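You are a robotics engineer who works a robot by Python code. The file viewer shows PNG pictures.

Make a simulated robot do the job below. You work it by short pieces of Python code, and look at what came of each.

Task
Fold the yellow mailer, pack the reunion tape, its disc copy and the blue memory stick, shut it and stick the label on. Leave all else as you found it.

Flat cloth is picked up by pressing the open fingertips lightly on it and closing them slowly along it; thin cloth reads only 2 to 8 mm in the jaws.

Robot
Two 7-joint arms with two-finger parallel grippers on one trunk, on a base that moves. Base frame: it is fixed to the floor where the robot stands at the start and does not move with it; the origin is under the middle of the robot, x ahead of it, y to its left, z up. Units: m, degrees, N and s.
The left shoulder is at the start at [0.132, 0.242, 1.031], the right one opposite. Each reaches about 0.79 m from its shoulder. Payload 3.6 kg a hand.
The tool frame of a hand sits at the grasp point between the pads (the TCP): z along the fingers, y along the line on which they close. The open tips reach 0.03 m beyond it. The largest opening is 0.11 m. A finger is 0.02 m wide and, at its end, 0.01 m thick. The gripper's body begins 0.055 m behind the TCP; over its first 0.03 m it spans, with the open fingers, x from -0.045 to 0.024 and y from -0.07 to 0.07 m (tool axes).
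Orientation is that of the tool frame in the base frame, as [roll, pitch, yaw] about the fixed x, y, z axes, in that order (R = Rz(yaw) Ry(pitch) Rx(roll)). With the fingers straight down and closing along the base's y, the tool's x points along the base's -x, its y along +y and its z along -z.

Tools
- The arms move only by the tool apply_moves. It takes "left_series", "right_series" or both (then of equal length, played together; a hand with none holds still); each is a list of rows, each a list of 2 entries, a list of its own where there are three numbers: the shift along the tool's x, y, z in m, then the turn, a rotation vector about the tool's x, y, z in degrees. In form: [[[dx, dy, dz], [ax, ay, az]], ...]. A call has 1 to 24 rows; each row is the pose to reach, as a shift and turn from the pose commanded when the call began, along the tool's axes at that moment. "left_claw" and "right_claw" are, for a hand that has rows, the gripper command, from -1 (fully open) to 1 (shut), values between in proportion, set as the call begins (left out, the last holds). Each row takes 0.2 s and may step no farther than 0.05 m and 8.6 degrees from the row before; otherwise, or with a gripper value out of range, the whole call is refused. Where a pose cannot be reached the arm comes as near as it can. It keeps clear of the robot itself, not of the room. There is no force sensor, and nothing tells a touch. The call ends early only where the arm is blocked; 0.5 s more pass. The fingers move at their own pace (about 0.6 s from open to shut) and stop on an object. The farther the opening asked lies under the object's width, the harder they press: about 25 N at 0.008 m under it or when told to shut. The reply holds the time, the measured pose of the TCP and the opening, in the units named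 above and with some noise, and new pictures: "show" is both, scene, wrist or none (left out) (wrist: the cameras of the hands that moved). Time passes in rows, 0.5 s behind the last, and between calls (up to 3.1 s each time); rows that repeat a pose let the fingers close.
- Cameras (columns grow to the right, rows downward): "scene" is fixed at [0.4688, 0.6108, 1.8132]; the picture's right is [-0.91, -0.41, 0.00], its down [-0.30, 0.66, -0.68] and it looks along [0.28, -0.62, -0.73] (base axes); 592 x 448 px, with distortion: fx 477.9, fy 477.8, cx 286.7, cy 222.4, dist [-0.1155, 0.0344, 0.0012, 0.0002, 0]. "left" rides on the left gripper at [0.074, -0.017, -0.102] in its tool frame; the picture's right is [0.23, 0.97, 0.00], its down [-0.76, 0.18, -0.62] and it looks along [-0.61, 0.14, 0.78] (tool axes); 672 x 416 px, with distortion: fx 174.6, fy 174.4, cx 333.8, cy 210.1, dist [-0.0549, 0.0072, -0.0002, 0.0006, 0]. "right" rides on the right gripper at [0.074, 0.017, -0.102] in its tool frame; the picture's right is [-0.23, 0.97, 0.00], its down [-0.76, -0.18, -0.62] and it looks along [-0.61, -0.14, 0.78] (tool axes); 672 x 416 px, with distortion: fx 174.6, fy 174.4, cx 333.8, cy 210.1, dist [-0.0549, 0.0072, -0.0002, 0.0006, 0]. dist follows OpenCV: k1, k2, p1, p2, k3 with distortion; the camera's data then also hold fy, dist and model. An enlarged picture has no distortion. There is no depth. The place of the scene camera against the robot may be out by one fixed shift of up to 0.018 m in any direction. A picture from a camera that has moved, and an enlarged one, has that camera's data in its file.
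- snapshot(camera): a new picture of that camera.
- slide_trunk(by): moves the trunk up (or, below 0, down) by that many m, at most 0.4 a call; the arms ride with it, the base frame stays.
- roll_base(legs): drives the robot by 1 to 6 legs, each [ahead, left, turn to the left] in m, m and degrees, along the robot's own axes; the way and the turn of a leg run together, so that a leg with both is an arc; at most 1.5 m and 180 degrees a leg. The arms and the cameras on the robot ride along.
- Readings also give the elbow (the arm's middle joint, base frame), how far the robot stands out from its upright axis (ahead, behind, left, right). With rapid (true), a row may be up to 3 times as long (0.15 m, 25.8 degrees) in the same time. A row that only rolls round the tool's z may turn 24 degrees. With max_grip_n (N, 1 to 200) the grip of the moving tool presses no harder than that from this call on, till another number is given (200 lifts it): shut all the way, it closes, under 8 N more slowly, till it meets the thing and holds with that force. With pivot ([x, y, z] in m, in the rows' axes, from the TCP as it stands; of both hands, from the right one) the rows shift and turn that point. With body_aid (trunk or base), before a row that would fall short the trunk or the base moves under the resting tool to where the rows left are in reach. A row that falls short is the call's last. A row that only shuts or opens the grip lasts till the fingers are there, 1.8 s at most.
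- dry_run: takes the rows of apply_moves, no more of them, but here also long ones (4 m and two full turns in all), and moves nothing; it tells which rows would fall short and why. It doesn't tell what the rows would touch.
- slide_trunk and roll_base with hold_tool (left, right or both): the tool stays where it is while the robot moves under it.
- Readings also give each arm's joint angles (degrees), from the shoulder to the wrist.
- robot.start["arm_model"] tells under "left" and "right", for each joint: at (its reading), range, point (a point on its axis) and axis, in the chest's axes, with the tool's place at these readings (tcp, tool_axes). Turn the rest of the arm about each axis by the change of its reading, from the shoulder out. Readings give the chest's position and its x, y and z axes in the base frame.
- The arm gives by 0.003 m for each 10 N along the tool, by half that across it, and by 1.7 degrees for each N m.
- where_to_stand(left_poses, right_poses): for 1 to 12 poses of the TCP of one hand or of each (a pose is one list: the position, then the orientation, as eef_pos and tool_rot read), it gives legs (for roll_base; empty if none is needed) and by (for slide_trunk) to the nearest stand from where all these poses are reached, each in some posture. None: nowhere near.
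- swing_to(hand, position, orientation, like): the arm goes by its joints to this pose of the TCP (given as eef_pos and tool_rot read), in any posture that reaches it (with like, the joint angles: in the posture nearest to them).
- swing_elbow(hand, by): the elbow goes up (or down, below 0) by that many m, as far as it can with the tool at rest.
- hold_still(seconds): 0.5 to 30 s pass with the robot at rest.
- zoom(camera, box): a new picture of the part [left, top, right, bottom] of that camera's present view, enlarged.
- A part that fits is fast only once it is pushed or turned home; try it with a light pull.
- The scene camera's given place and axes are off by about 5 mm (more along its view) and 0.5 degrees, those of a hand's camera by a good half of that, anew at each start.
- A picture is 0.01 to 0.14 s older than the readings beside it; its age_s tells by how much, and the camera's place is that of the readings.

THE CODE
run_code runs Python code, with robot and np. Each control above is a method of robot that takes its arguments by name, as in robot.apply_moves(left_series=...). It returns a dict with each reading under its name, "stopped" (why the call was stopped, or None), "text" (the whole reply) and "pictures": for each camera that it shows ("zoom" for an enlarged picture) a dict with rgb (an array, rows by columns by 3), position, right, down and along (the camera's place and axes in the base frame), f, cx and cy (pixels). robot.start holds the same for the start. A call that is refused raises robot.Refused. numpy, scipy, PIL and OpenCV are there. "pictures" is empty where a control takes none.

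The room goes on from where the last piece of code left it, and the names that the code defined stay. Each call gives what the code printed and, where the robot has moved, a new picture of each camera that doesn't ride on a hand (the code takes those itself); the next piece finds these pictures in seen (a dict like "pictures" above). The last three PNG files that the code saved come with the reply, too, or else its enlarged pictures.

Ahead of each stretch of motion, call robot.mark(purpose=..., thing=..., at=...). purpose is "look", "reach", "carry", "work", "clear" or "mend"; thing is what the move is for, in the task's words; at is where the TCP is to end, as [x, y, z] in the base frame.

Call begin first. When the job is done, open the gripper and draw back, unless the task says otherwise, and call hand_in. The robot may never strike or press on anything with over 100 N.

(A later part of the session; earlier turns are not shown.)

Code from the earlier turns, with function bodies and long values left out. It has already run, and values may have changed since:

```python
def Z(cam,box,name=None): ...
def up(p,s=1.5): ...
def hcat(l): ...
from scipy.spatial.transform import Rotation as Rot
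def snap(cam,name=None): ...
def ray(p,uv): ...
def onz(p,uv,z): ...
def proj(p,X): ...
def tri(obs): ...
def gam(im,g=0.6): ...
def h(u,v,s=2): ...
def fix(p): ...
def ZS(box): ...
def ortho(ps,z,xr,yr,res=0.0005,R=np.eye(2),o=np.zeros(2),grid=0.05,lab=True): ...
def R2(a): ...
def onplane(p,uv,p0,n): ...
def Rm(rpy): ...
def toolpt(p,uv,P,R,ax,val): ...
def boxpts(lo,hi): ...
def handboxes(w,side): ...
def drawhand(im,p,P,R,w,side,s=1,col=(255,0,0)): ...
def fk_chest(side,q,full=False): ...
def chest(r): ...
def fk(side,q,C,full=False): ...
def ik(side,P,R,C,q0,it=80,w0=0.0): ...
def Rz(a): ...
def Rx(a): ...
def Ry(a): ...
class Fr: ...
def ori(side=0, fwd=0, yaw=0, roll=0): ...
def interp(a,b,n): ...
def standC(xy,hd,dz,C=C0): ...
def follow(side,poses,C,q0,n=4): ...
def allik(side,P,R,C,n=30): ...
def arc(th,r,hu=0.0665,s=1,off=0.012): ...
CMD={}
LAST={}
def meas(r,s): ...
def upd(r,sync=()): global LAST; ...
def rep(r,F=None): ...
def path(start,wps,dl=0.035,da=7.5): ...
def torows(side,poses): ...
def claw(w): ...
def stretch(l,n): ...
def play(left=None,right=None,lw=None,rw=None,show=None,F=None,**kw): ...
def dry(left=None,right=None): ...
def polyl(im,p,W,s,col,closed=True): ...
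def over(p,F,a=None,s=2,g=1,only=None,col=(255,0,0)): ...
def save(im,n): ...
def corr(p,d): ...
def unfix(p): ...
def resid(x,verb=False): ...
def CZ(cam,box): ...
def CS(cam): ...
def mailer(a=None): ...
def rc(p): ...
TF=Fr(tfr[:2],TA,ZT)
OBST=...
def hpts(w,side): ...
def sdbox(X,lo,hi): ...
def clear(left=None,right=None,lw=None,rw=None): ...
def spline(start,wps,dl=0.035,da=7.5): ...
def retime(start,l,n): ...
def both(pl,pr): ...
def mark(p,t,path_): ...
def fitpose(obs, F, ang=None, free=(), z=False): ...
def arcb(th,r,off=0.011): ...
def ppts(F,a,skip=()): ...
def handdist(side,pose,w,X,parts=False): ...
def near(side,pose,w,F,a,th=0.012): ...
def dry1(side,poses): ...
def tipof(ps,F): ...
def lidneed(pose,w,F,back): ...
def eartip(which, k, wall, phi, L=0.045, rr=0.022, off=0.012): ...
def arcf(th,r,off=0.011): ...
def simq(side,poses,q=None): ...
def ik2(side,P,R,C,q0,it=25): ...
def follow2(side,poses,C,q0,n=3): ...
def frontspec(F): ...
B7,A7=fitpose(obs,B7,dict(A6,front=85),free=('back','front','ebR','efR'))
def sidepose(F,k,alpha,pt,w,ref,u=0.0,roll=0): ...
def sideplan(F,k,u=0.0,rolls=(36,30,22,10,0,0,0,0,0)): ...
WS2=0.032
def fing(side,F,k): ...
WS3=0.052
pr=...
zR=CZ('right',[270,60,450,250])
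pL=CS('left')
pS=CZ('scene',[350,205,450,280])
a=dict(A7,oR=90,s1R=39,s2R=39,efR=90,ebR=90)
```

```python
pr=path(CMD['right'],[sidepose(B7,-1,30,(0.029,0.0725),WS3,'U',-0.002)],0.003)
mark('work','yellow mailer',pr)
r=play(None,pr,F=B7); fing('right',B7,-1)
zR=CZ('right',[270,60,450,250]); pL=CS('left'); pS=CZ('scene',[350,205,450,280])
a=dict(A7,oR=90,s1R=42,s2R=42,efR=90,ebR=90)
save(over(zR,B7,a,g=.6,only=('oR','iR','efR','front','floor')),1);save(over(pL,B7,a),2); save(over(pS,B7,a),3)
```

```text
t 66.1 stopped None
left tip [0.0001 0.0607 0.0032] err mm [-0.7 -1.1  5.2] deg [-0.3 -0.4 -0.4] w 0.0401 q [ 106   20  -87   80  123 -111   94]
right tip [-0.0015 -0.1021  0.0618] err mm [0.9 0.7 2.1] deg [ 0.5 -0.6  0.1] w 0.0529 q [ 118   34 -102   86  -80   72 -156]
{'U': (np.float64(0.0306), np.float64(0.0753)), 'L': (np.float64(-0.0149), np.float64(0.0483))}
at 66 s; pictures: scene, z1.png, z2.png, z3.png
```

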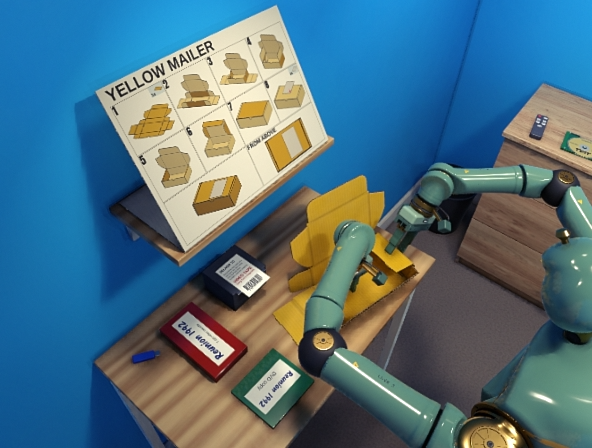

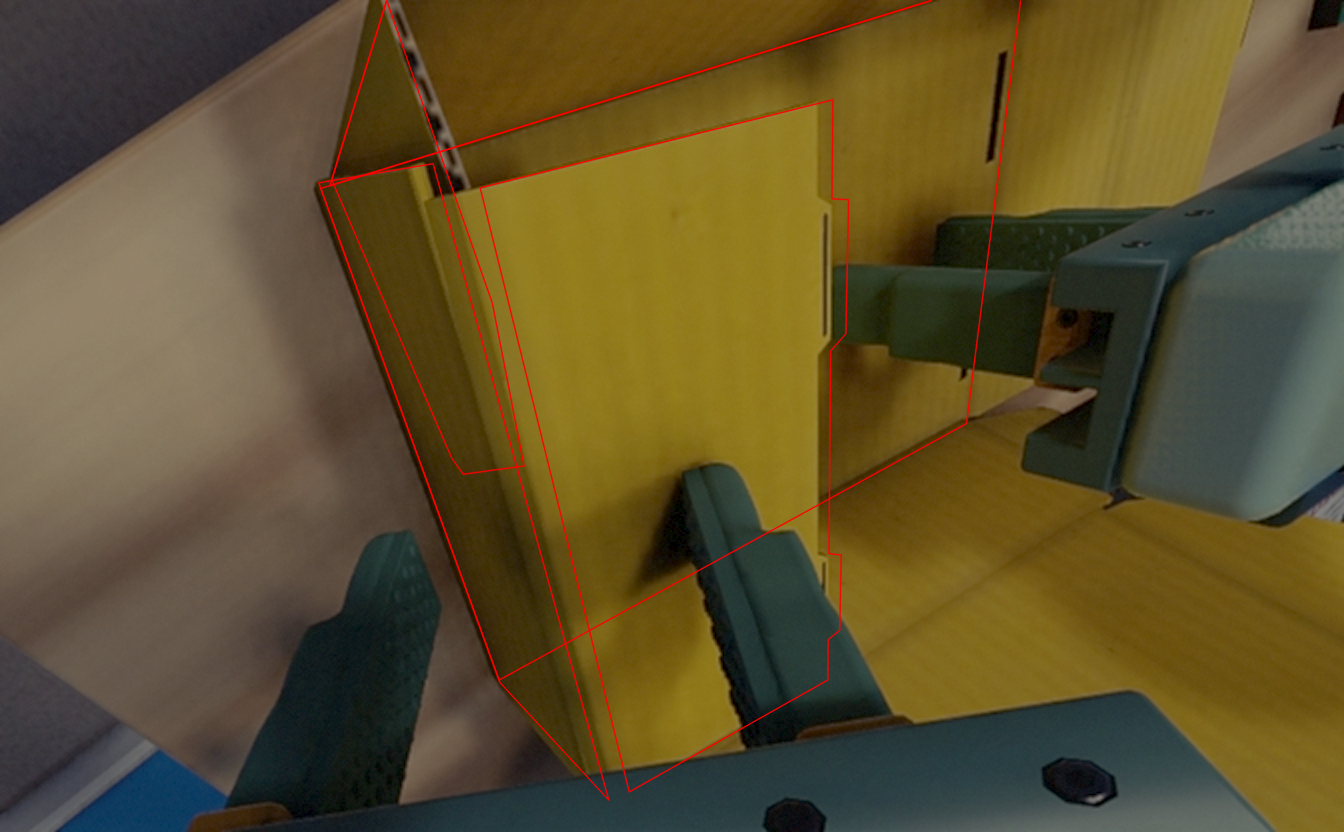

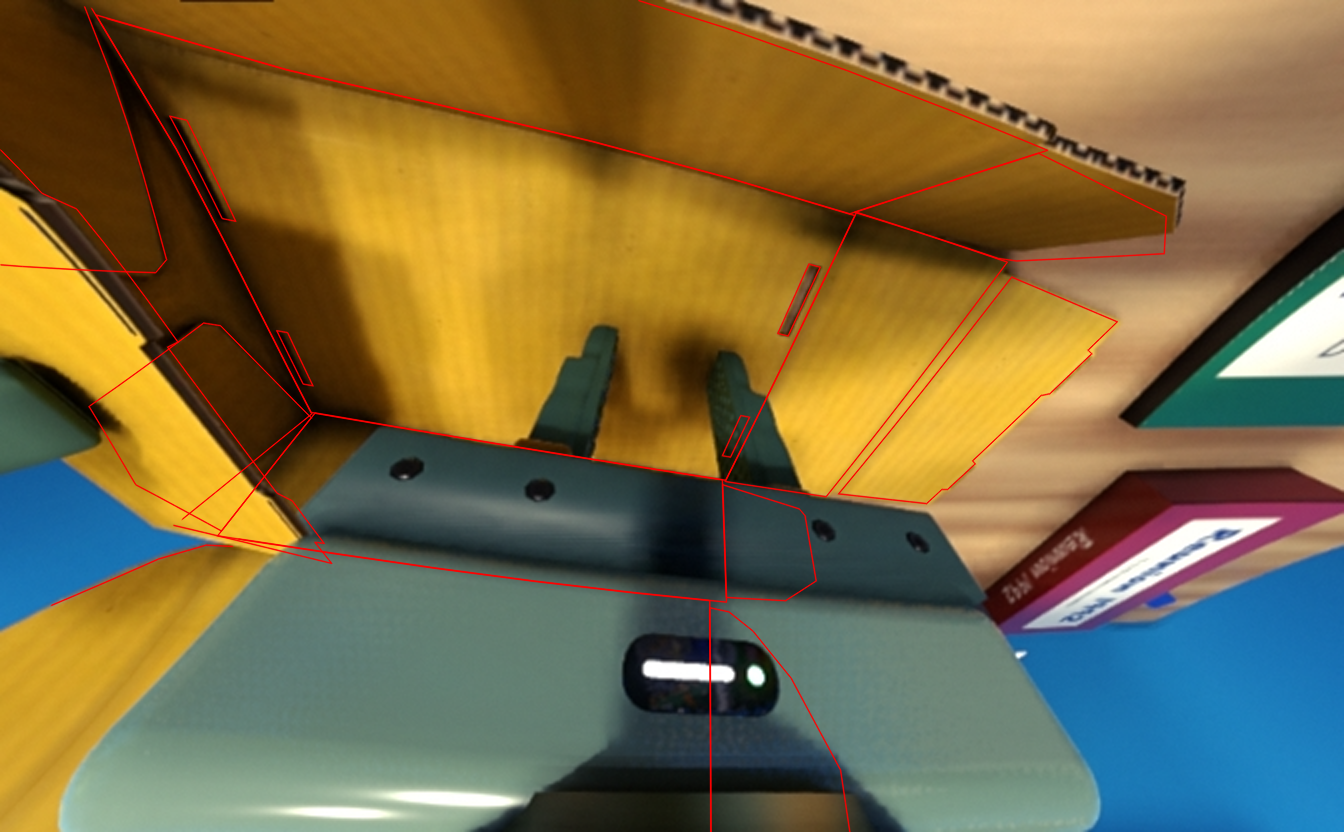

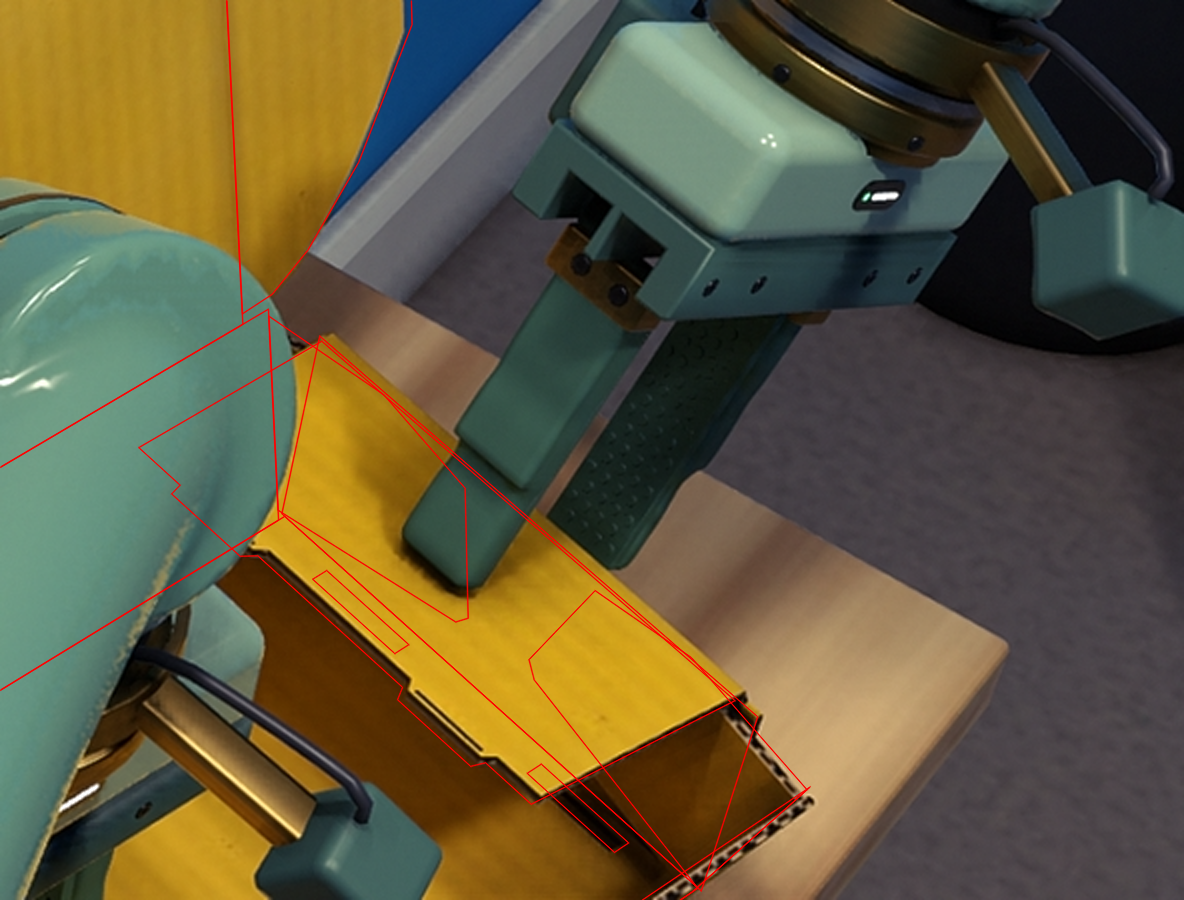

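```python
WS4=0.038
pr=spline(CMD['right'],[sidepose(B7,-1,28,(0.031,0.064),WS4,'U',-0.002)+(0.005,),sidepose(B7,-1,23,(0.032,0.051),WS4,'U',-0.002)+(0.005,),sidepose(B7,-1,14,(0.034,0.038),WS4,'U',-0.002)+(0.005,)])
print(dry1('right',pr)); clear(None,pr,None,WS4)
mark('work','yellow mailer',pr)
r=play(None,pr,None,WS4,F=B7); fing('right',B7,-1)
zR=CZ('right',[270,60,450,250]); pL=CS('left'); pS=CZ('scene',[350,205,450,280])
a=dict(A7,oR=90,s1R=63,s2R=63,efR=90,ebR=90)
save(over(zR,B7,a,g=.6,only=('oR','iR','efR','front','floor')),1);save(over(pL,B7,a),2); save(over(pS,B7,a),3)
```

```text
every row is in reach
n 7 {'Rtable': (0.0264, 6)}
t: 68.1
left_eef_pos: [0.6264, -0.0851, 0.8338]
left_tool_rot: [-179.9, 1.0, 150.7]
left_width: 0.0401
left_joint angles: [105.9, 20.5, -87.4, 79.8, 122.6, -110.6, 94.7]
left_elbow: [0.5838, 0.2063, 1.0163]
right_eef_pos: [0.5453, -0.233, 0.8907]
right_tool_rot: [158.9, 0.5, 151.5]
right_width: 0.0403
right_joint angles: [123.1, 27.0, -105.8, 83.1, -84.6, 78.2, -152.9]
right_elbow: [0.2375, -0.3855, 1.0963]
right joints allow a turn about the tool's z of: [330.0, -20.0]
trunk travel left (down, up): [-0.15, 0.613]
robot x, y, heading: [0.0462, 0.1282, -28.8]
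stands out: [0.664, 0.321, 0.389, 0.432]
chest position: [0.1474, 0.0736, 1.0357]
chest axes: [[0.8316, -0.4581, -0.314], [0.4826, 0.8758, 0.0001], [0.275, -0.1517, 0.9494]]
stopped in row 7 (right hand): the arm was blocked; the commanded pose is now the measured one
t 68.1 stopped stopped in row 7 (right hand): the arm was blocked; the commanded pose is now the measured one
left tip [0.0017 0.0629 0.005 ] err mm [1.5 0.3 7. ] deg [-0.6 -0.8 -0.4] w 0.0401 q [ 106   20  -87   80  123 -111   95]
right tip [ 0.0017 -0.0949  0.0639] err mm [ 1.2 -5.2 29.3] deg [ 6.  -3.8  0.4] w 0.0403 q [ 123   27 -106   83  -85   78 -153]
{'U': (np.float64(0.0339), np.float64(0.0711)), 'L': (np.float64(-0.0037), np.float64(0.0566))}
at 68 s; pictures: scene, z1.png, z2.png, z3.png
```

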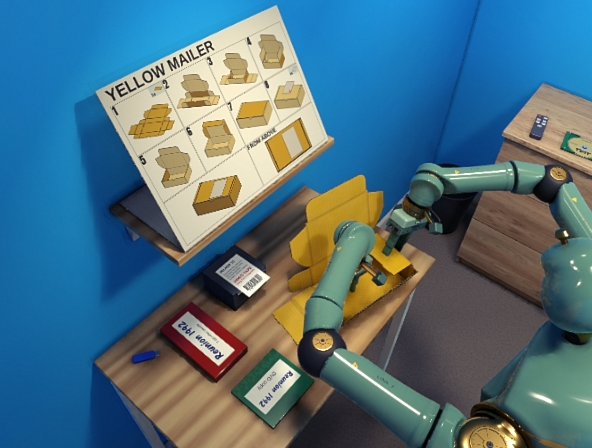

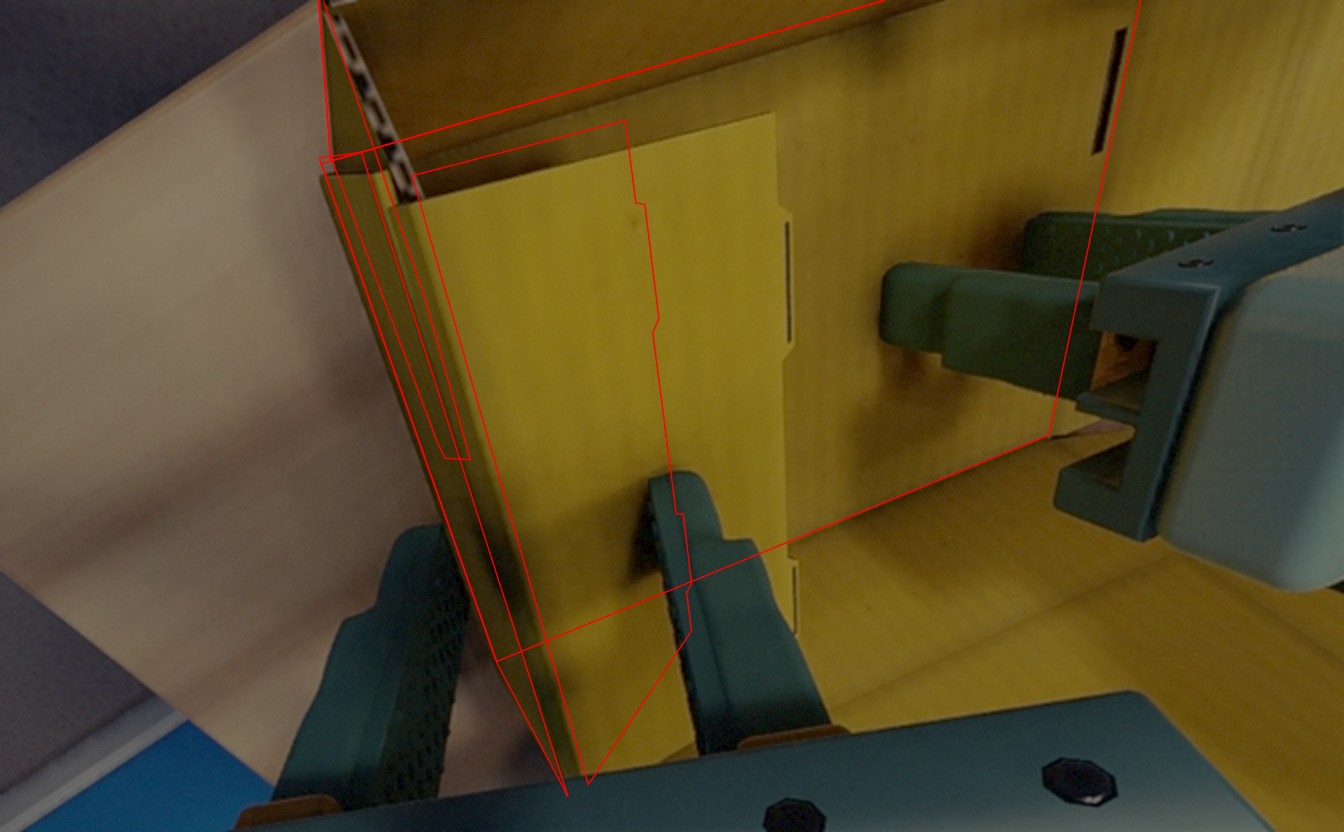

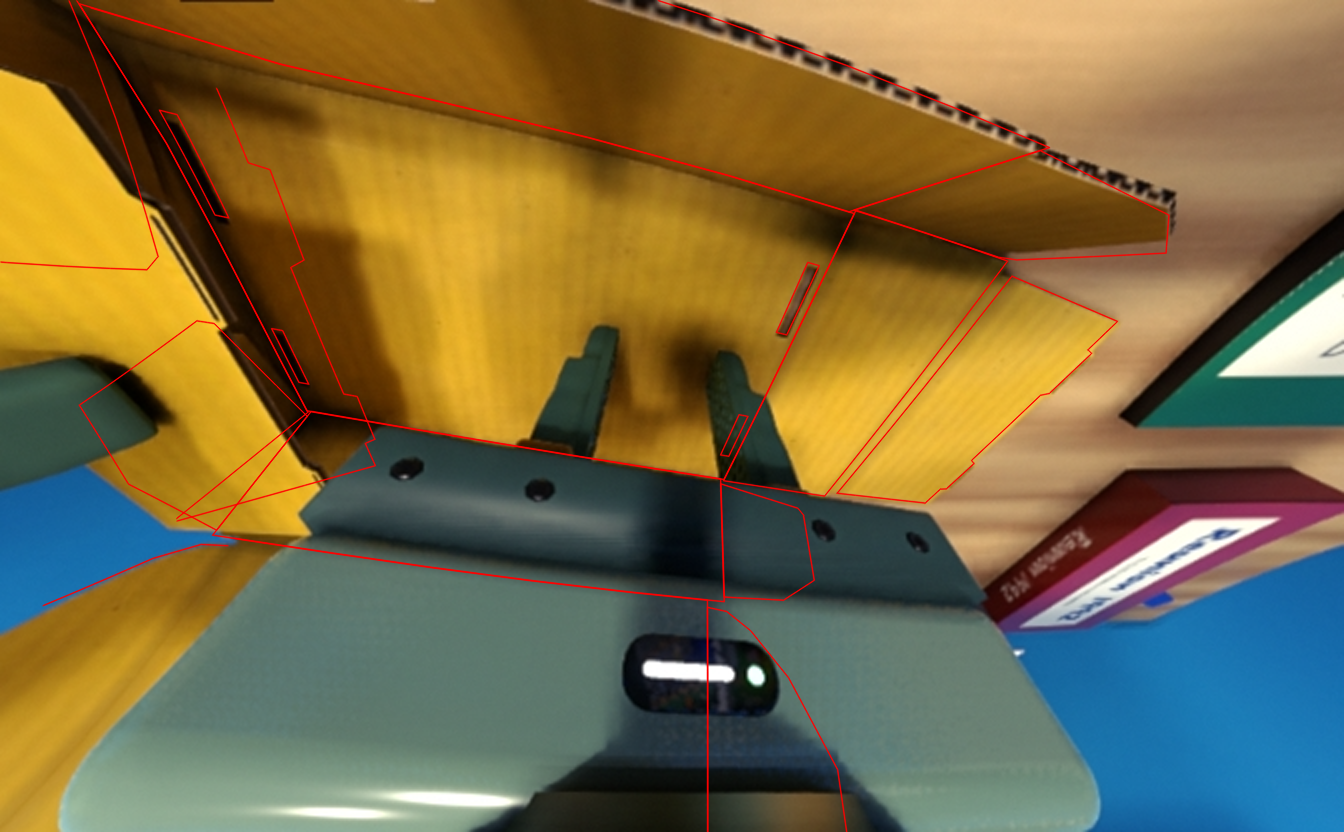

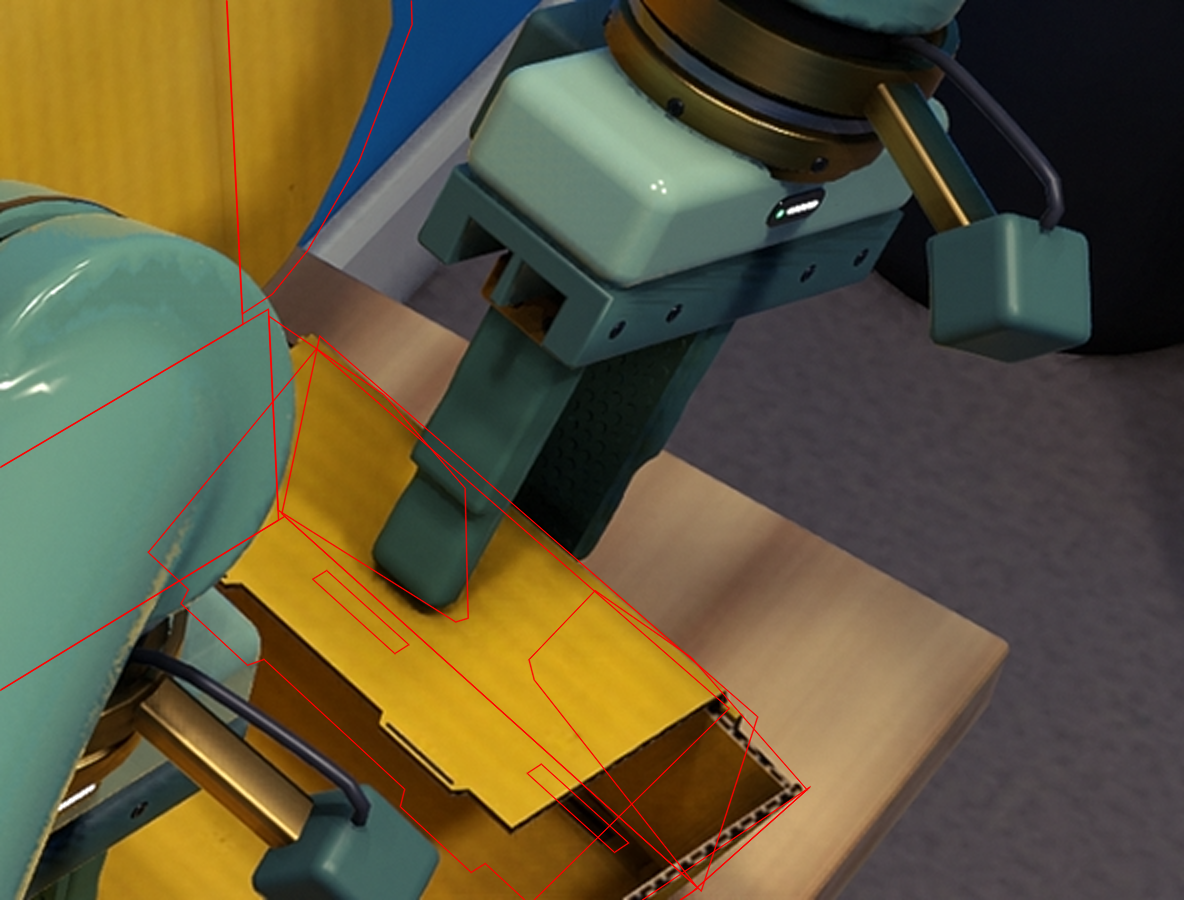

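```python
pS2=CZ('scene',[270,190,470,350]); z1=CZ('scene',[395,255,425,280]); pL=CS('left'); zr_=CZ('right',[270,50,350,130])
save(up(z1,2),1); save(over(pS2,B7,dict(A7,oR=90,s1R=10,s2R=80,efR=90,ebR=90)),2); save(gam(up(zr_,2)),3)
print([B7.b(TF.w(q)) for q in ([0.306,0.36,0],[0.306,0.48,0],[0.415,0.36,0])], B7.b([0.7952,-0.0071,0.8726]))
```

```text
[array([0.1496, 0.2011, 0.    ]), array([0.1208, 0.3176, 0.    ]), array([0.2554, 0.2272, 0.    ])] [0.1113 0.2128 0.0738]
at 68 s; pictures: z1.png, z2.png, z3.png
```

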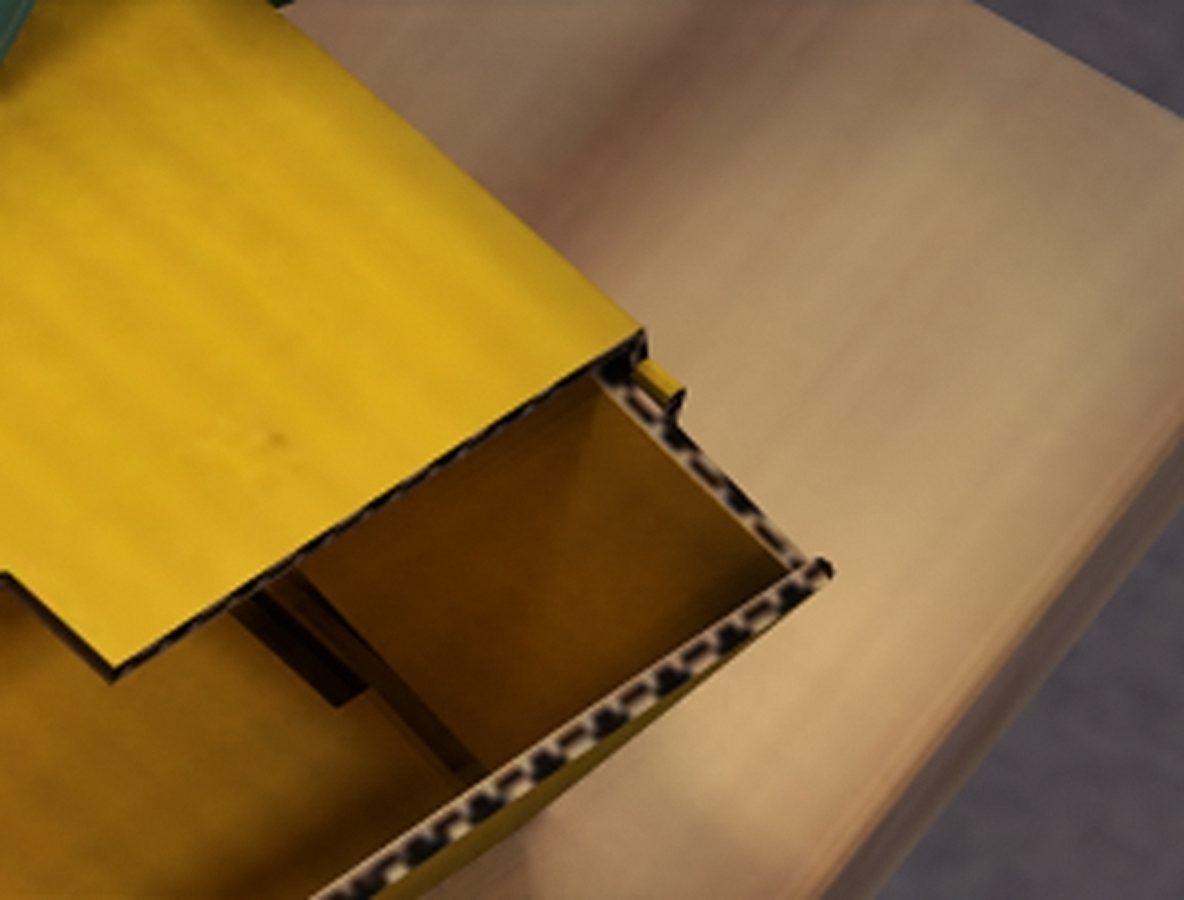

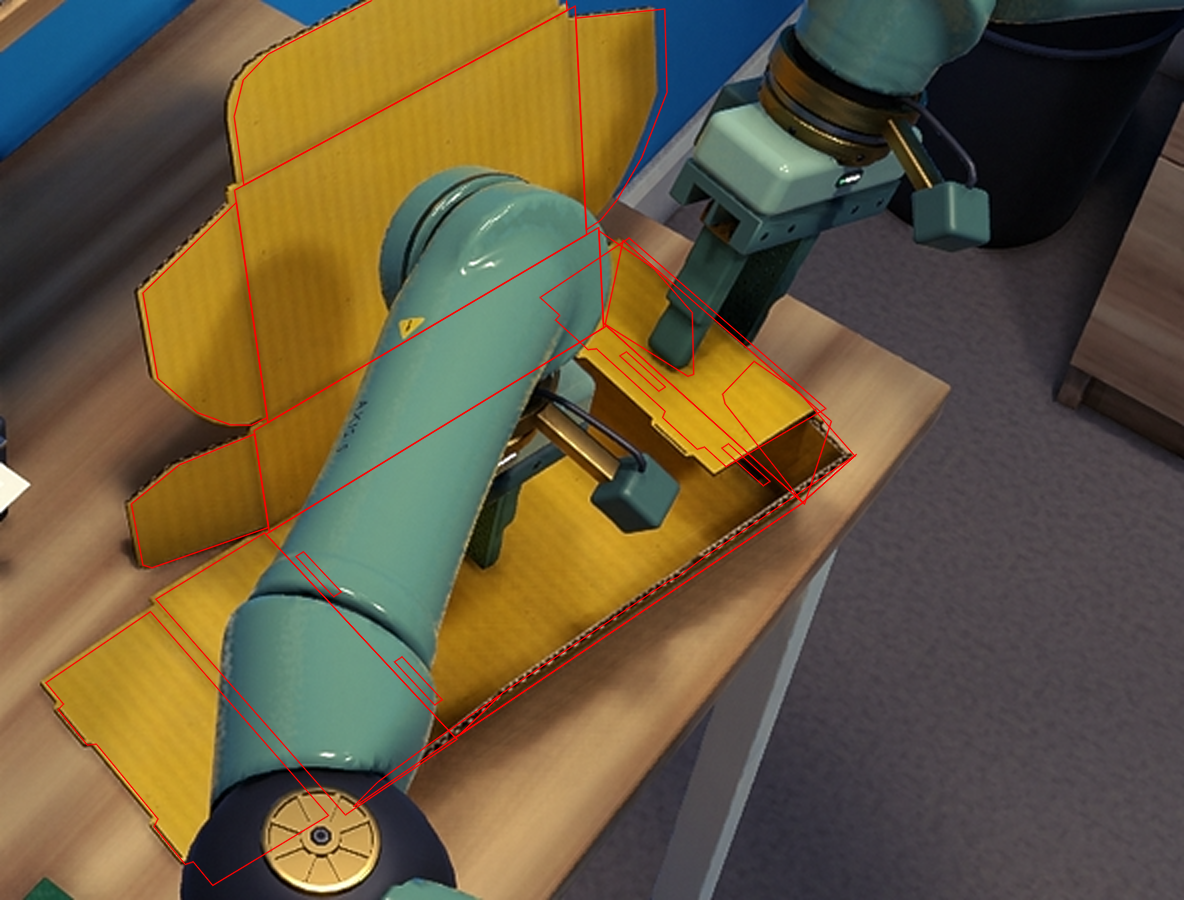

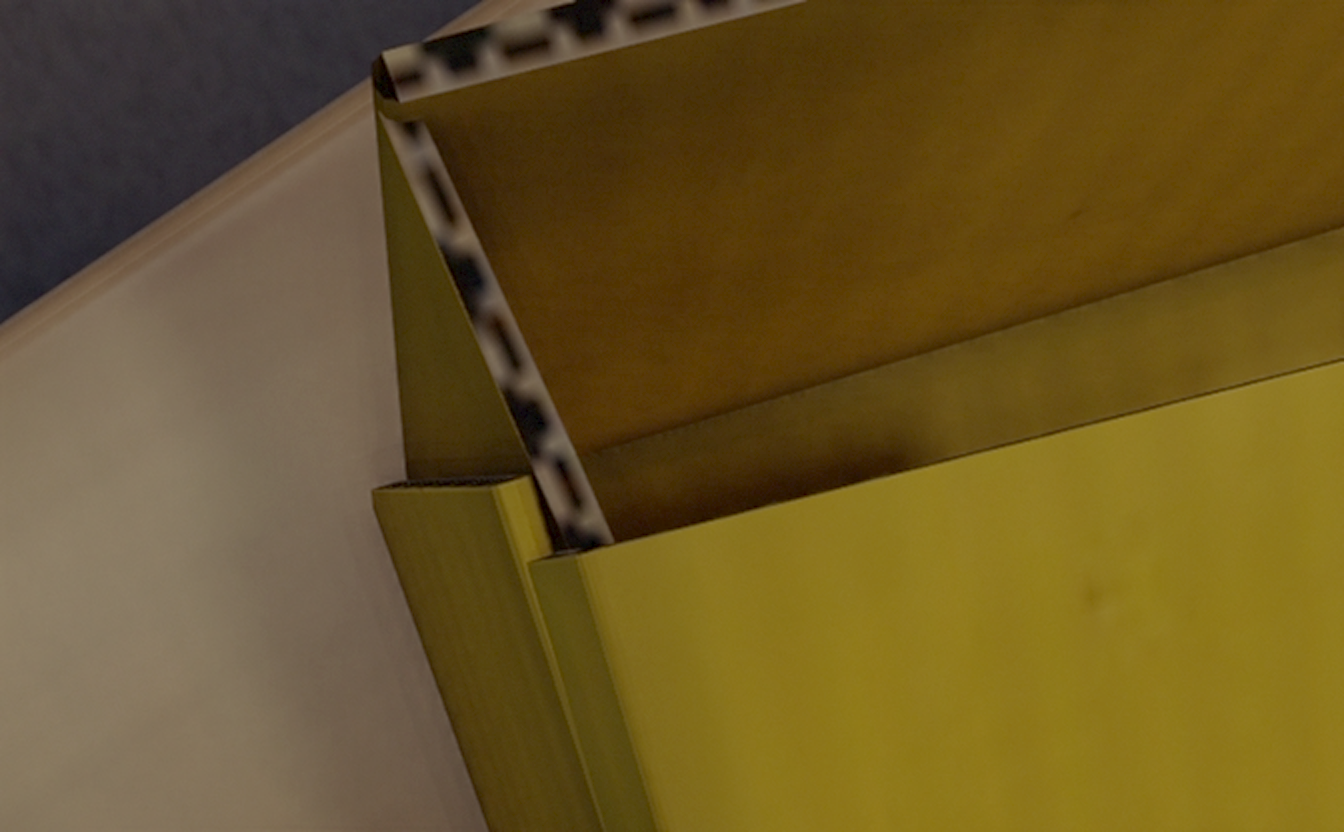

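```python
obs=[(pS2,h(41,683),'iLf'),(pS2,h(136,288),('dL',5)),(pS2,h(226,186),('lid',2)),(pS2,h(655,11),('dR',5)),(pS2,h(125,503),('ebL',3)),(pS2,h(850,452),('front',1)),(pS2,h(151,599),('oL',2)),(pL,h(799,299),'sLn'),(pL,h(1117,321),'iLn'),(pL,h(1043,148),('front',5)),(pL,h(1174,198),('efL',3))]
B8,A8=fitpose(obs,B7,dict(A7,oR=90,s1R=10,s2R=80,efR=90,ebR=90,ebL=-16,efL=-8),free=('front','back','ebL','efL'))
OBST['disp']=(TF,[0.30,0.358,0],[0.415,0.481,0.076]); OBST['label']=(TF,[0.268,0.375,0.07],[0.39,0.462,0.077])
print(TF.b([0.7952,-0.0071,0.8726]))
wb=A8['back']; wf=A8['front']
specB=[(-16,-30,0,0.022,0.044,0.036),(15,-30,0,0.014,0.044,0.030),(50,-30,6,0.012,0.045,0.026),(90,-30,14,0.011,0.045,0.022),(130,-28,22,0.011,0.045,0.020),(172,-26,26,0.011,0.045,0.020)]
WB=[B8.tip(eartip(1,1,wb,phi,L,rr,off),ori(sd,fw,0,90))+(0.016,) for phi,sd,fw,off,L,rr in specB]
for s_,w in zip(specB,WB): print(s_[0],tipof(w,B8),near('left',w,0,B8,dict(A8,ebL=s_[0]),0.01))
Wapp=[B8.tip((0.004,0.075,0.03),ori(-3,0,0,5)),B8.tip((0.03,0.15,0.065),ori(-20,0,0,55)),B8.tip((0.075,0.18,0.072),ori(-29,0,0,85)),B8.tip((0.112,0.172,0.062),ori(-30,0,0,90))+(0.02,),WB[0]]
pl=spline(CMD['left'],Wapp); CMD['right']=meas(r,'right')
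clear(pl,None,0); print(dry1('left',pl+WB[1:]))
for ps in pl: print(tipof(ps,B8).round(3),near('left',ps,0,B8,A8,0.01))
clear([w[:2] for w in WB],None,0)
```

```text
shift [0.002  0.0008 0.    ] yaw -28.51 {'front': np.float64(71.2), 'back': np.float64(75.1), 'ebL': np.float64(-17.0), 'efL': np.float64(-10.0)} res [ 0.7 -0.1 -0.1  1.3  0.2  0.7  0.  -2.9  0.5 -0.3  1.   0.1  0.5 -0.1 -1.1  2.  -0.2  0.5  0.5  0.5  3.6  1.7]
[0.2717 0.3806 0.0738]
-16 [0.109  0.144  0.0283] ['body-dL 1', 'f-ebL 0']
15 [0.0774 0.1539 0.0304] ['f-ebL -0']
50 [0.0484 0.1459 0.034 ] ['f-ebL -1']
90 [0.0298 0.1188 0.0348] ['f-ebL 2']
130 [0.0326 0.0873 0.032 ] ['f-ebL 1']
172 [0.0562 0.0648 0.0257] ['f-back 7', 'f-ebL 2']
n 18 {'Ltable': (0.0233, 17), 'Ldisp': (0.0134, 17), 'Lshelf': (0.0119, 12), 'Llabel': (0.0085, 17)}
Traceback (most recent call last):
  File "code76", line 12, in <module>
    clear(pl,None,0); print(dry1('left',pl+WB[1:]))
                            ~~~~^^^^^^^^^^^^^^^^^^
  File "code27", line 3, in dry1
    r=robot.dry_run(**{side+'_series':torows(side,poses)}); return r['text']
                                      ~~~~~~^^^^^^^^^^^^
  File "code16", line 23, in torows
    return [[((P-P0)@R0_).tolist(),np.degrees(Rot.from_matrix(R0_.T@R).as_rotvec()).tolist()] for P,R in poses]
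                                                                                                  ^^^
ValueError: too many values to unpack (expected 2)
at 68 s; pictures: none, as the robot has not moved
```

```python
def torows(side,poses):
    P0,R0_=CMD[side]
    return [[((p[0]-P0)@R0_).tolist(),np.degrees(Rot.from_matrix(R0_.T@p[1]).as_rotvec()).tolist()] for p in poses]
specB=[(-16,-32,4,0.020,0.048,0.042),(15,-31,4,0.014,0.046,0.033),(50,-30,8,0.012,0.045,0.027),(90,-30,15,0.011,0.045,0.022),(130,-28,22,0.011,0.045,0.020),(172,-26,26,0.011,0.045,0.020)]
WB=[B8.tip(eartip(1,1,wb,phi,L,rr,off),ori(sd,fw,0,90))+(0.016,) for phi,sd,fw,off,L,rr in specB]
for s_,w in zip(specB,WB): print(s_[0],tipof(w,B8),near('left',w,0,B8,dict(A8,ebL=s_[0]),0.01))
Wapp=[B8.tip((0.004,0.075,0.025),ori(-3,0,0,5)),B8.tip((0.025,0.15,0.045),ori(-22,5,0,60)),B8.tip((0.065,0.18,0.052),ori(-31,6,0,88)),B8.tip((0.102,0.175,0.054),ori(-32,5,0,90))+(0.02,),WB[0]]
pl=spline(CMD['left'],Wapp)
clear(pl,None,0); print(dry1('left',pl+WB[1:]))
for ps in pl[-8:]: print(tipof(ps,B8).round(3),near('left',ps,0,B8,A8,0.01))
clear([w[:2] for w in WB],None,0)
q=simq('left',pl); 
for i in (-5,-3,-1): print(q[i],TF.b(fk('left',q[i][0],chest(LAST),True)[2][3:6]))
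```

```text
-16 [0.1097 0.1484 0.0343] ['body-dL 9', 'f-ebL 4']
15 [0.0776 0.1559 0.0335] ['f-ebL 0']
50 [0.0487 0.1459 0.035 ] ['f-ebL -1']
90 [0.0298 0.1188 0.0348] ['f-ebL 2']
130 [0.0326 0.0873 0.032 ] ['f-ebL 1']
172 [0.0562 0.0648 0.0257] ['f-back 7', 'f-ebL 2']
n 19 {'Ltable': (0.0243, 0), 'Ldisp': (0.0148, 18), 'Lshelf': (0.0328, 15), 'Llabel': (0.0044, 15)}
every row is in reach
[0.04  0.164 0.048] []
[0.05  0.171 0.05 ] []
[0.06  0.177 0.051] []
[0.074 0.182 0.053] []
[0.095 0.18  0.054] []
[0.104 0.171 0.053] []
[0.108 0.161 0.046] ['f-ebL 2']
[0.11  0.148 0.034] ['body-dL 9', 'f-ebL 3']
n 6 {'Ltable': (0.0174, 5), 'Ldisp': (0.0148, 0), 'Llabel': (0.0114, 0)}
([89, 34, -49, 64, 125, -112, -29], np.float64(0.0)) [[-0.0074  0.61    0.1596]
 [ 0.0835  0.5808  0.175 ]
 [ 0.2389  0.4786  0.2361]]
([94, 26, -48, 49, 123, -113, -36], np.float64(0.0)) [[0.0062 0.5666 0.1784]
 [0.1001 0.546  0.1888]
 [0.2676 0.4611 0.2444]]
([93, 22, -49, 45, 120, -110, -38], np.float64(0.0)) [[0.0074 0.5449 0.1711]
 [0.1014 0.5227 0.175 ]
 [0.2708 0.4346 0.2186]]
at 68 s; pictures: scene
```

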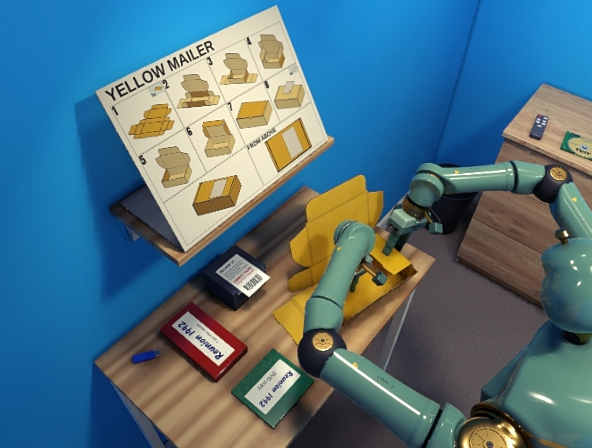

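```python
Wapp=[B8.tip((0.002,0.072,0.025),ori(-3,0,0,5)),B8.tip((0.025,0.148,0.045),ori(-22,5,0,60)),B8.tip((0.065,0.175,0.054),ori(-31,6,0,88)),B8.tip((0.10,0.169,0.058),ori(-32,5,0,90))+(0.02,),B8.tip((0.112,0.150,0.037),ori(-32,4,0,90))+(0.016,)]
pl=spline(CMD['left'],Wapp); clear(pl,None,0)
P,R=CMD['right']; pr=[(P-[0,0,0.002],R),(P-[0,0,0.004],R)]
mark('reach','yellow mailer',pl)
r=play(pl[:2],pr,F=B8)
r=play(pl[2:],None,0,F=B8); fing('right',B8,-1)
pR=CS('right'); pL=CS('left'); pS=CZ('scene',[250,200,450,350])
save(over(pL,B8,A8),1);save(over(pR,B8,A8,g=.7),2); save(over(pS,B8,A8),3)
```

```text
n 19 {'Ltable': (0.0245, 0), 'Ldisp': (0.0153, 18), 'Lshelf': (0.0291, 16), 'Llabel': (0.0105, 15)}
t 69.7 stopped None
left tip [0.0068 0.0799 0.0325] err mm [ 0.3 -2.6  3.2] deg [-0.5 -0.9 -0.3] w 0.0404 q [ 105   26  -82   82  124 -111   81]
right tip [-0.002  -0.0966  0.0629] err mm [-1.3 -0.2  3.1] deg [-0.3  0.1 -0. ] w 0.0402 q [ 123   27 -106   83  -85   78 -153]
t 73.6 stopped None
left tip [0.1127 0.1473 0.0412] err mm [-0.9 -2.6  4.2] deg [-0.4 -0.7 -0.5] w 0.0 q [  94   22  -49   44  120 -110  -39]
right tip [-0.0008 -0.0978  0.0591] err mm [-0.8 -1.7 -0.7] deg [-0.5  0.2 -0. ] w 0.04 q [ 123   27 -106   83  -85   78 -153]
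{'U': (np.float64(0.0309), np.float64(0.0661)), 'L': (np.float64(-0.0065), np.float64(0.052))}
at 74 s; pictures: scene, z1.png, z2.png, z3.png
```

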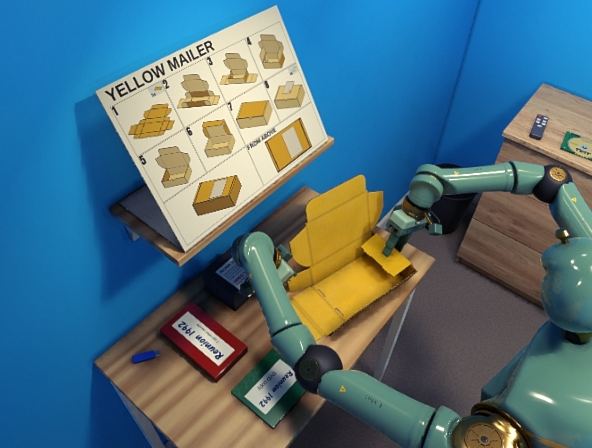

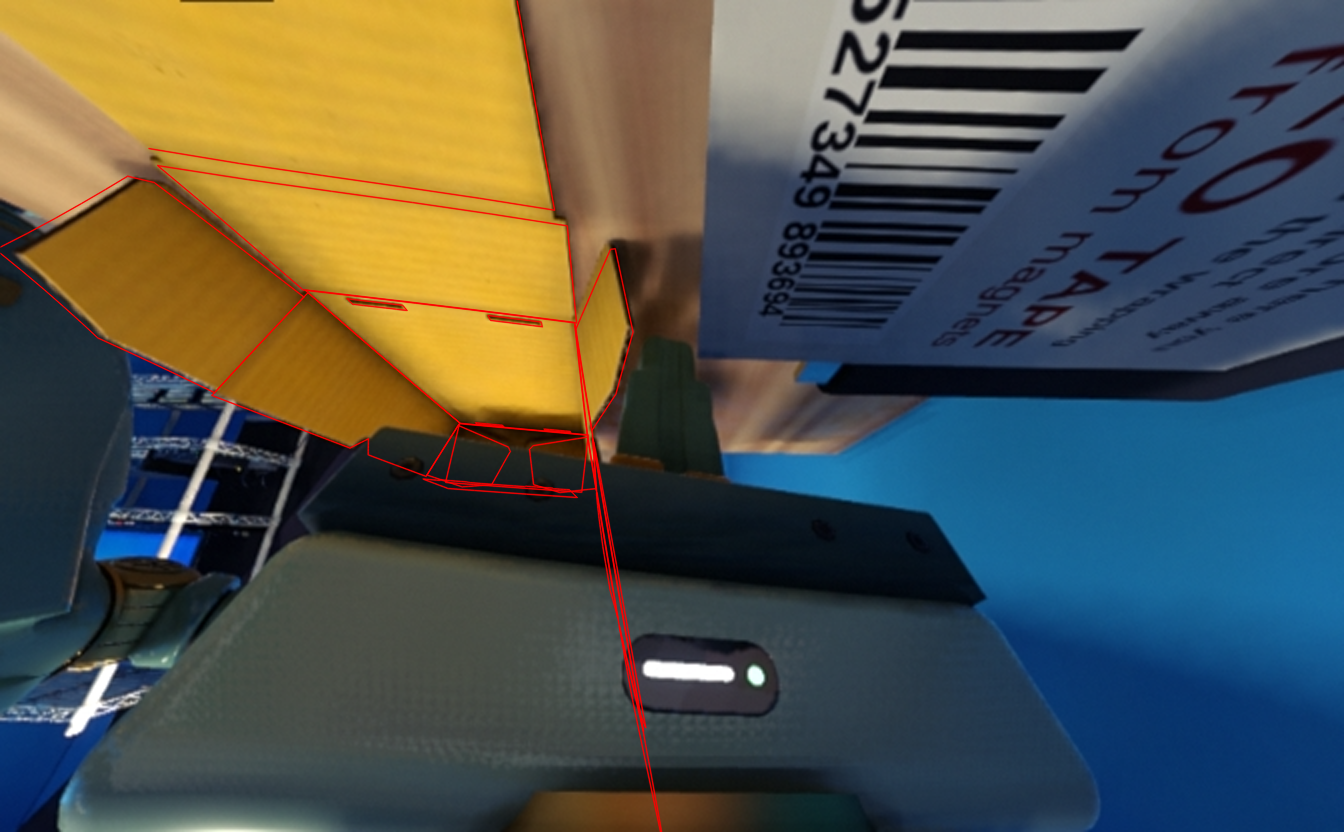

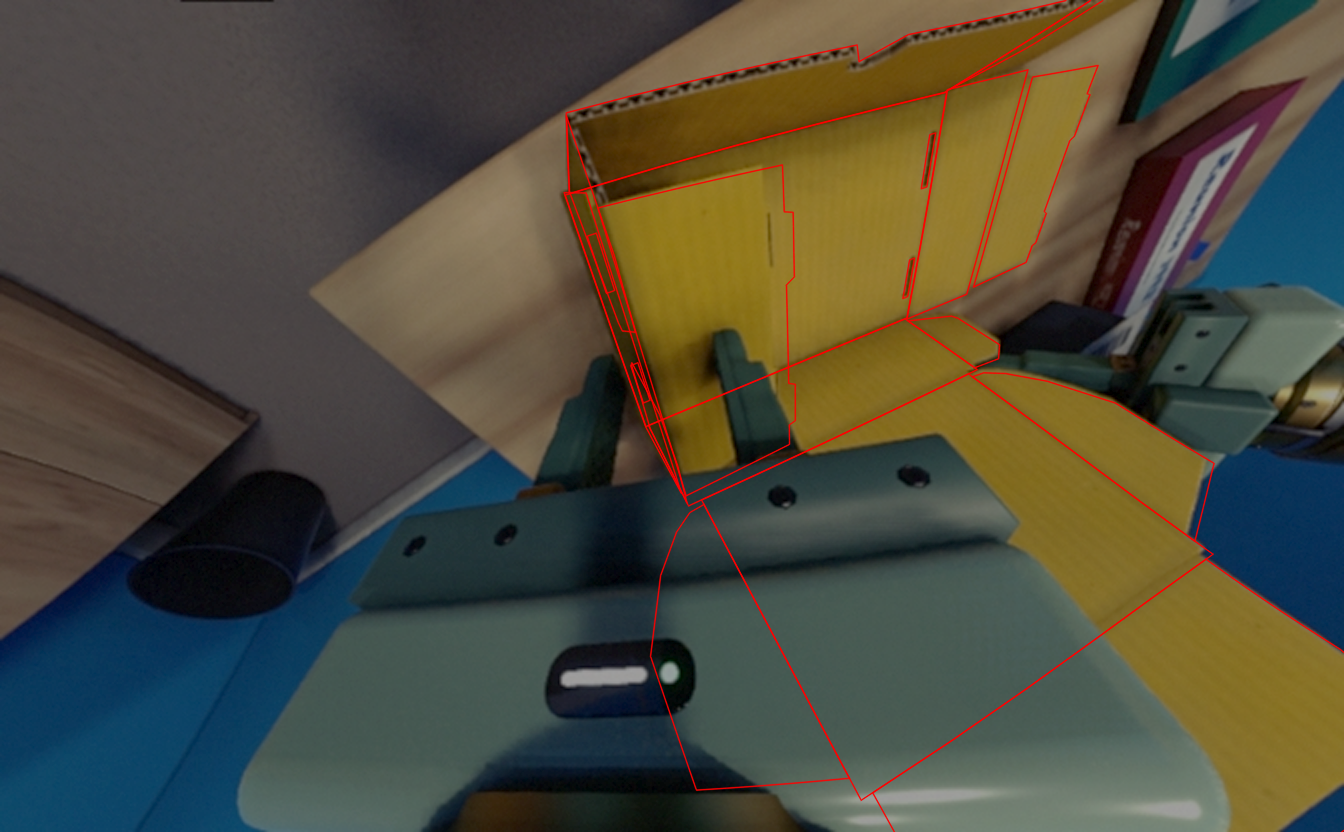

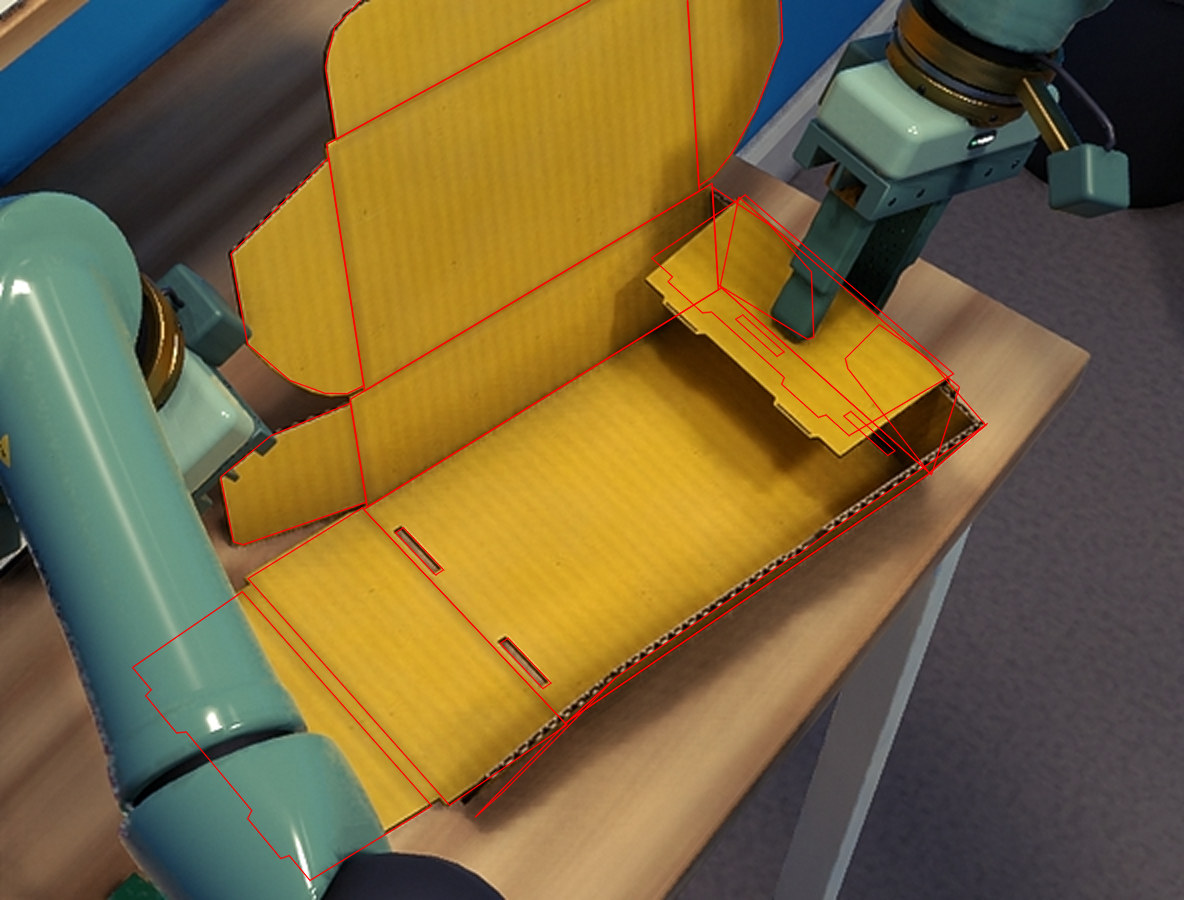

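```python
CMD['left']=meas(r,'left')
pl=spline(CMD['left'],WB[1:]); clear(pl,None,0); print(dry1('left',pl))
P,R=CMD['right']; pr=[(P-[0,0,0.0025],R)]
mark('work','yellow mailer',pl)
r=play(pl,pr,F=B8); fing('right',B8,-1)
pR=CS('right'); pL=CS('left'); pS=CZ('scene',[250,200,450,350])
a=dict(A8,ebL=170,s2R=92)
save(over(pL,B8,a),1);save(over(pR,B8,a,g=.7),2); save(over(pS,B8,a),3)
```

```text
n 11 {'Ltable': (0.0174, 10), 'Ldisp': (0.0221, 1), 'Lshelf': (0.0494, 0), 'Llabel': (0.0138, 1)}
every row is in reach
t 76.2 stopped None
left tip [0.0581 0.0667 0.0262] err mm [2.7 0.8 0.5] deg [0.  0.2 0. ] w 0.0 q [ 78  30 -51  94  90 -91 -20]
right tip [-0.0016 -0.0969  0.057 ] err mm [-1.1 -0.5 -0.3] deg [-0.5  0.2 -0. ] w 0.0397 q [ 123   27 -106   83  -85   78 -153]
{'U': (np.float64(0.0317), np.float64(0.064)), 'L': (np.float64(-0.0055), np.float64(0.05))}
at 76 s; pictures: scene, z1.png, z2.png, z3.png
```

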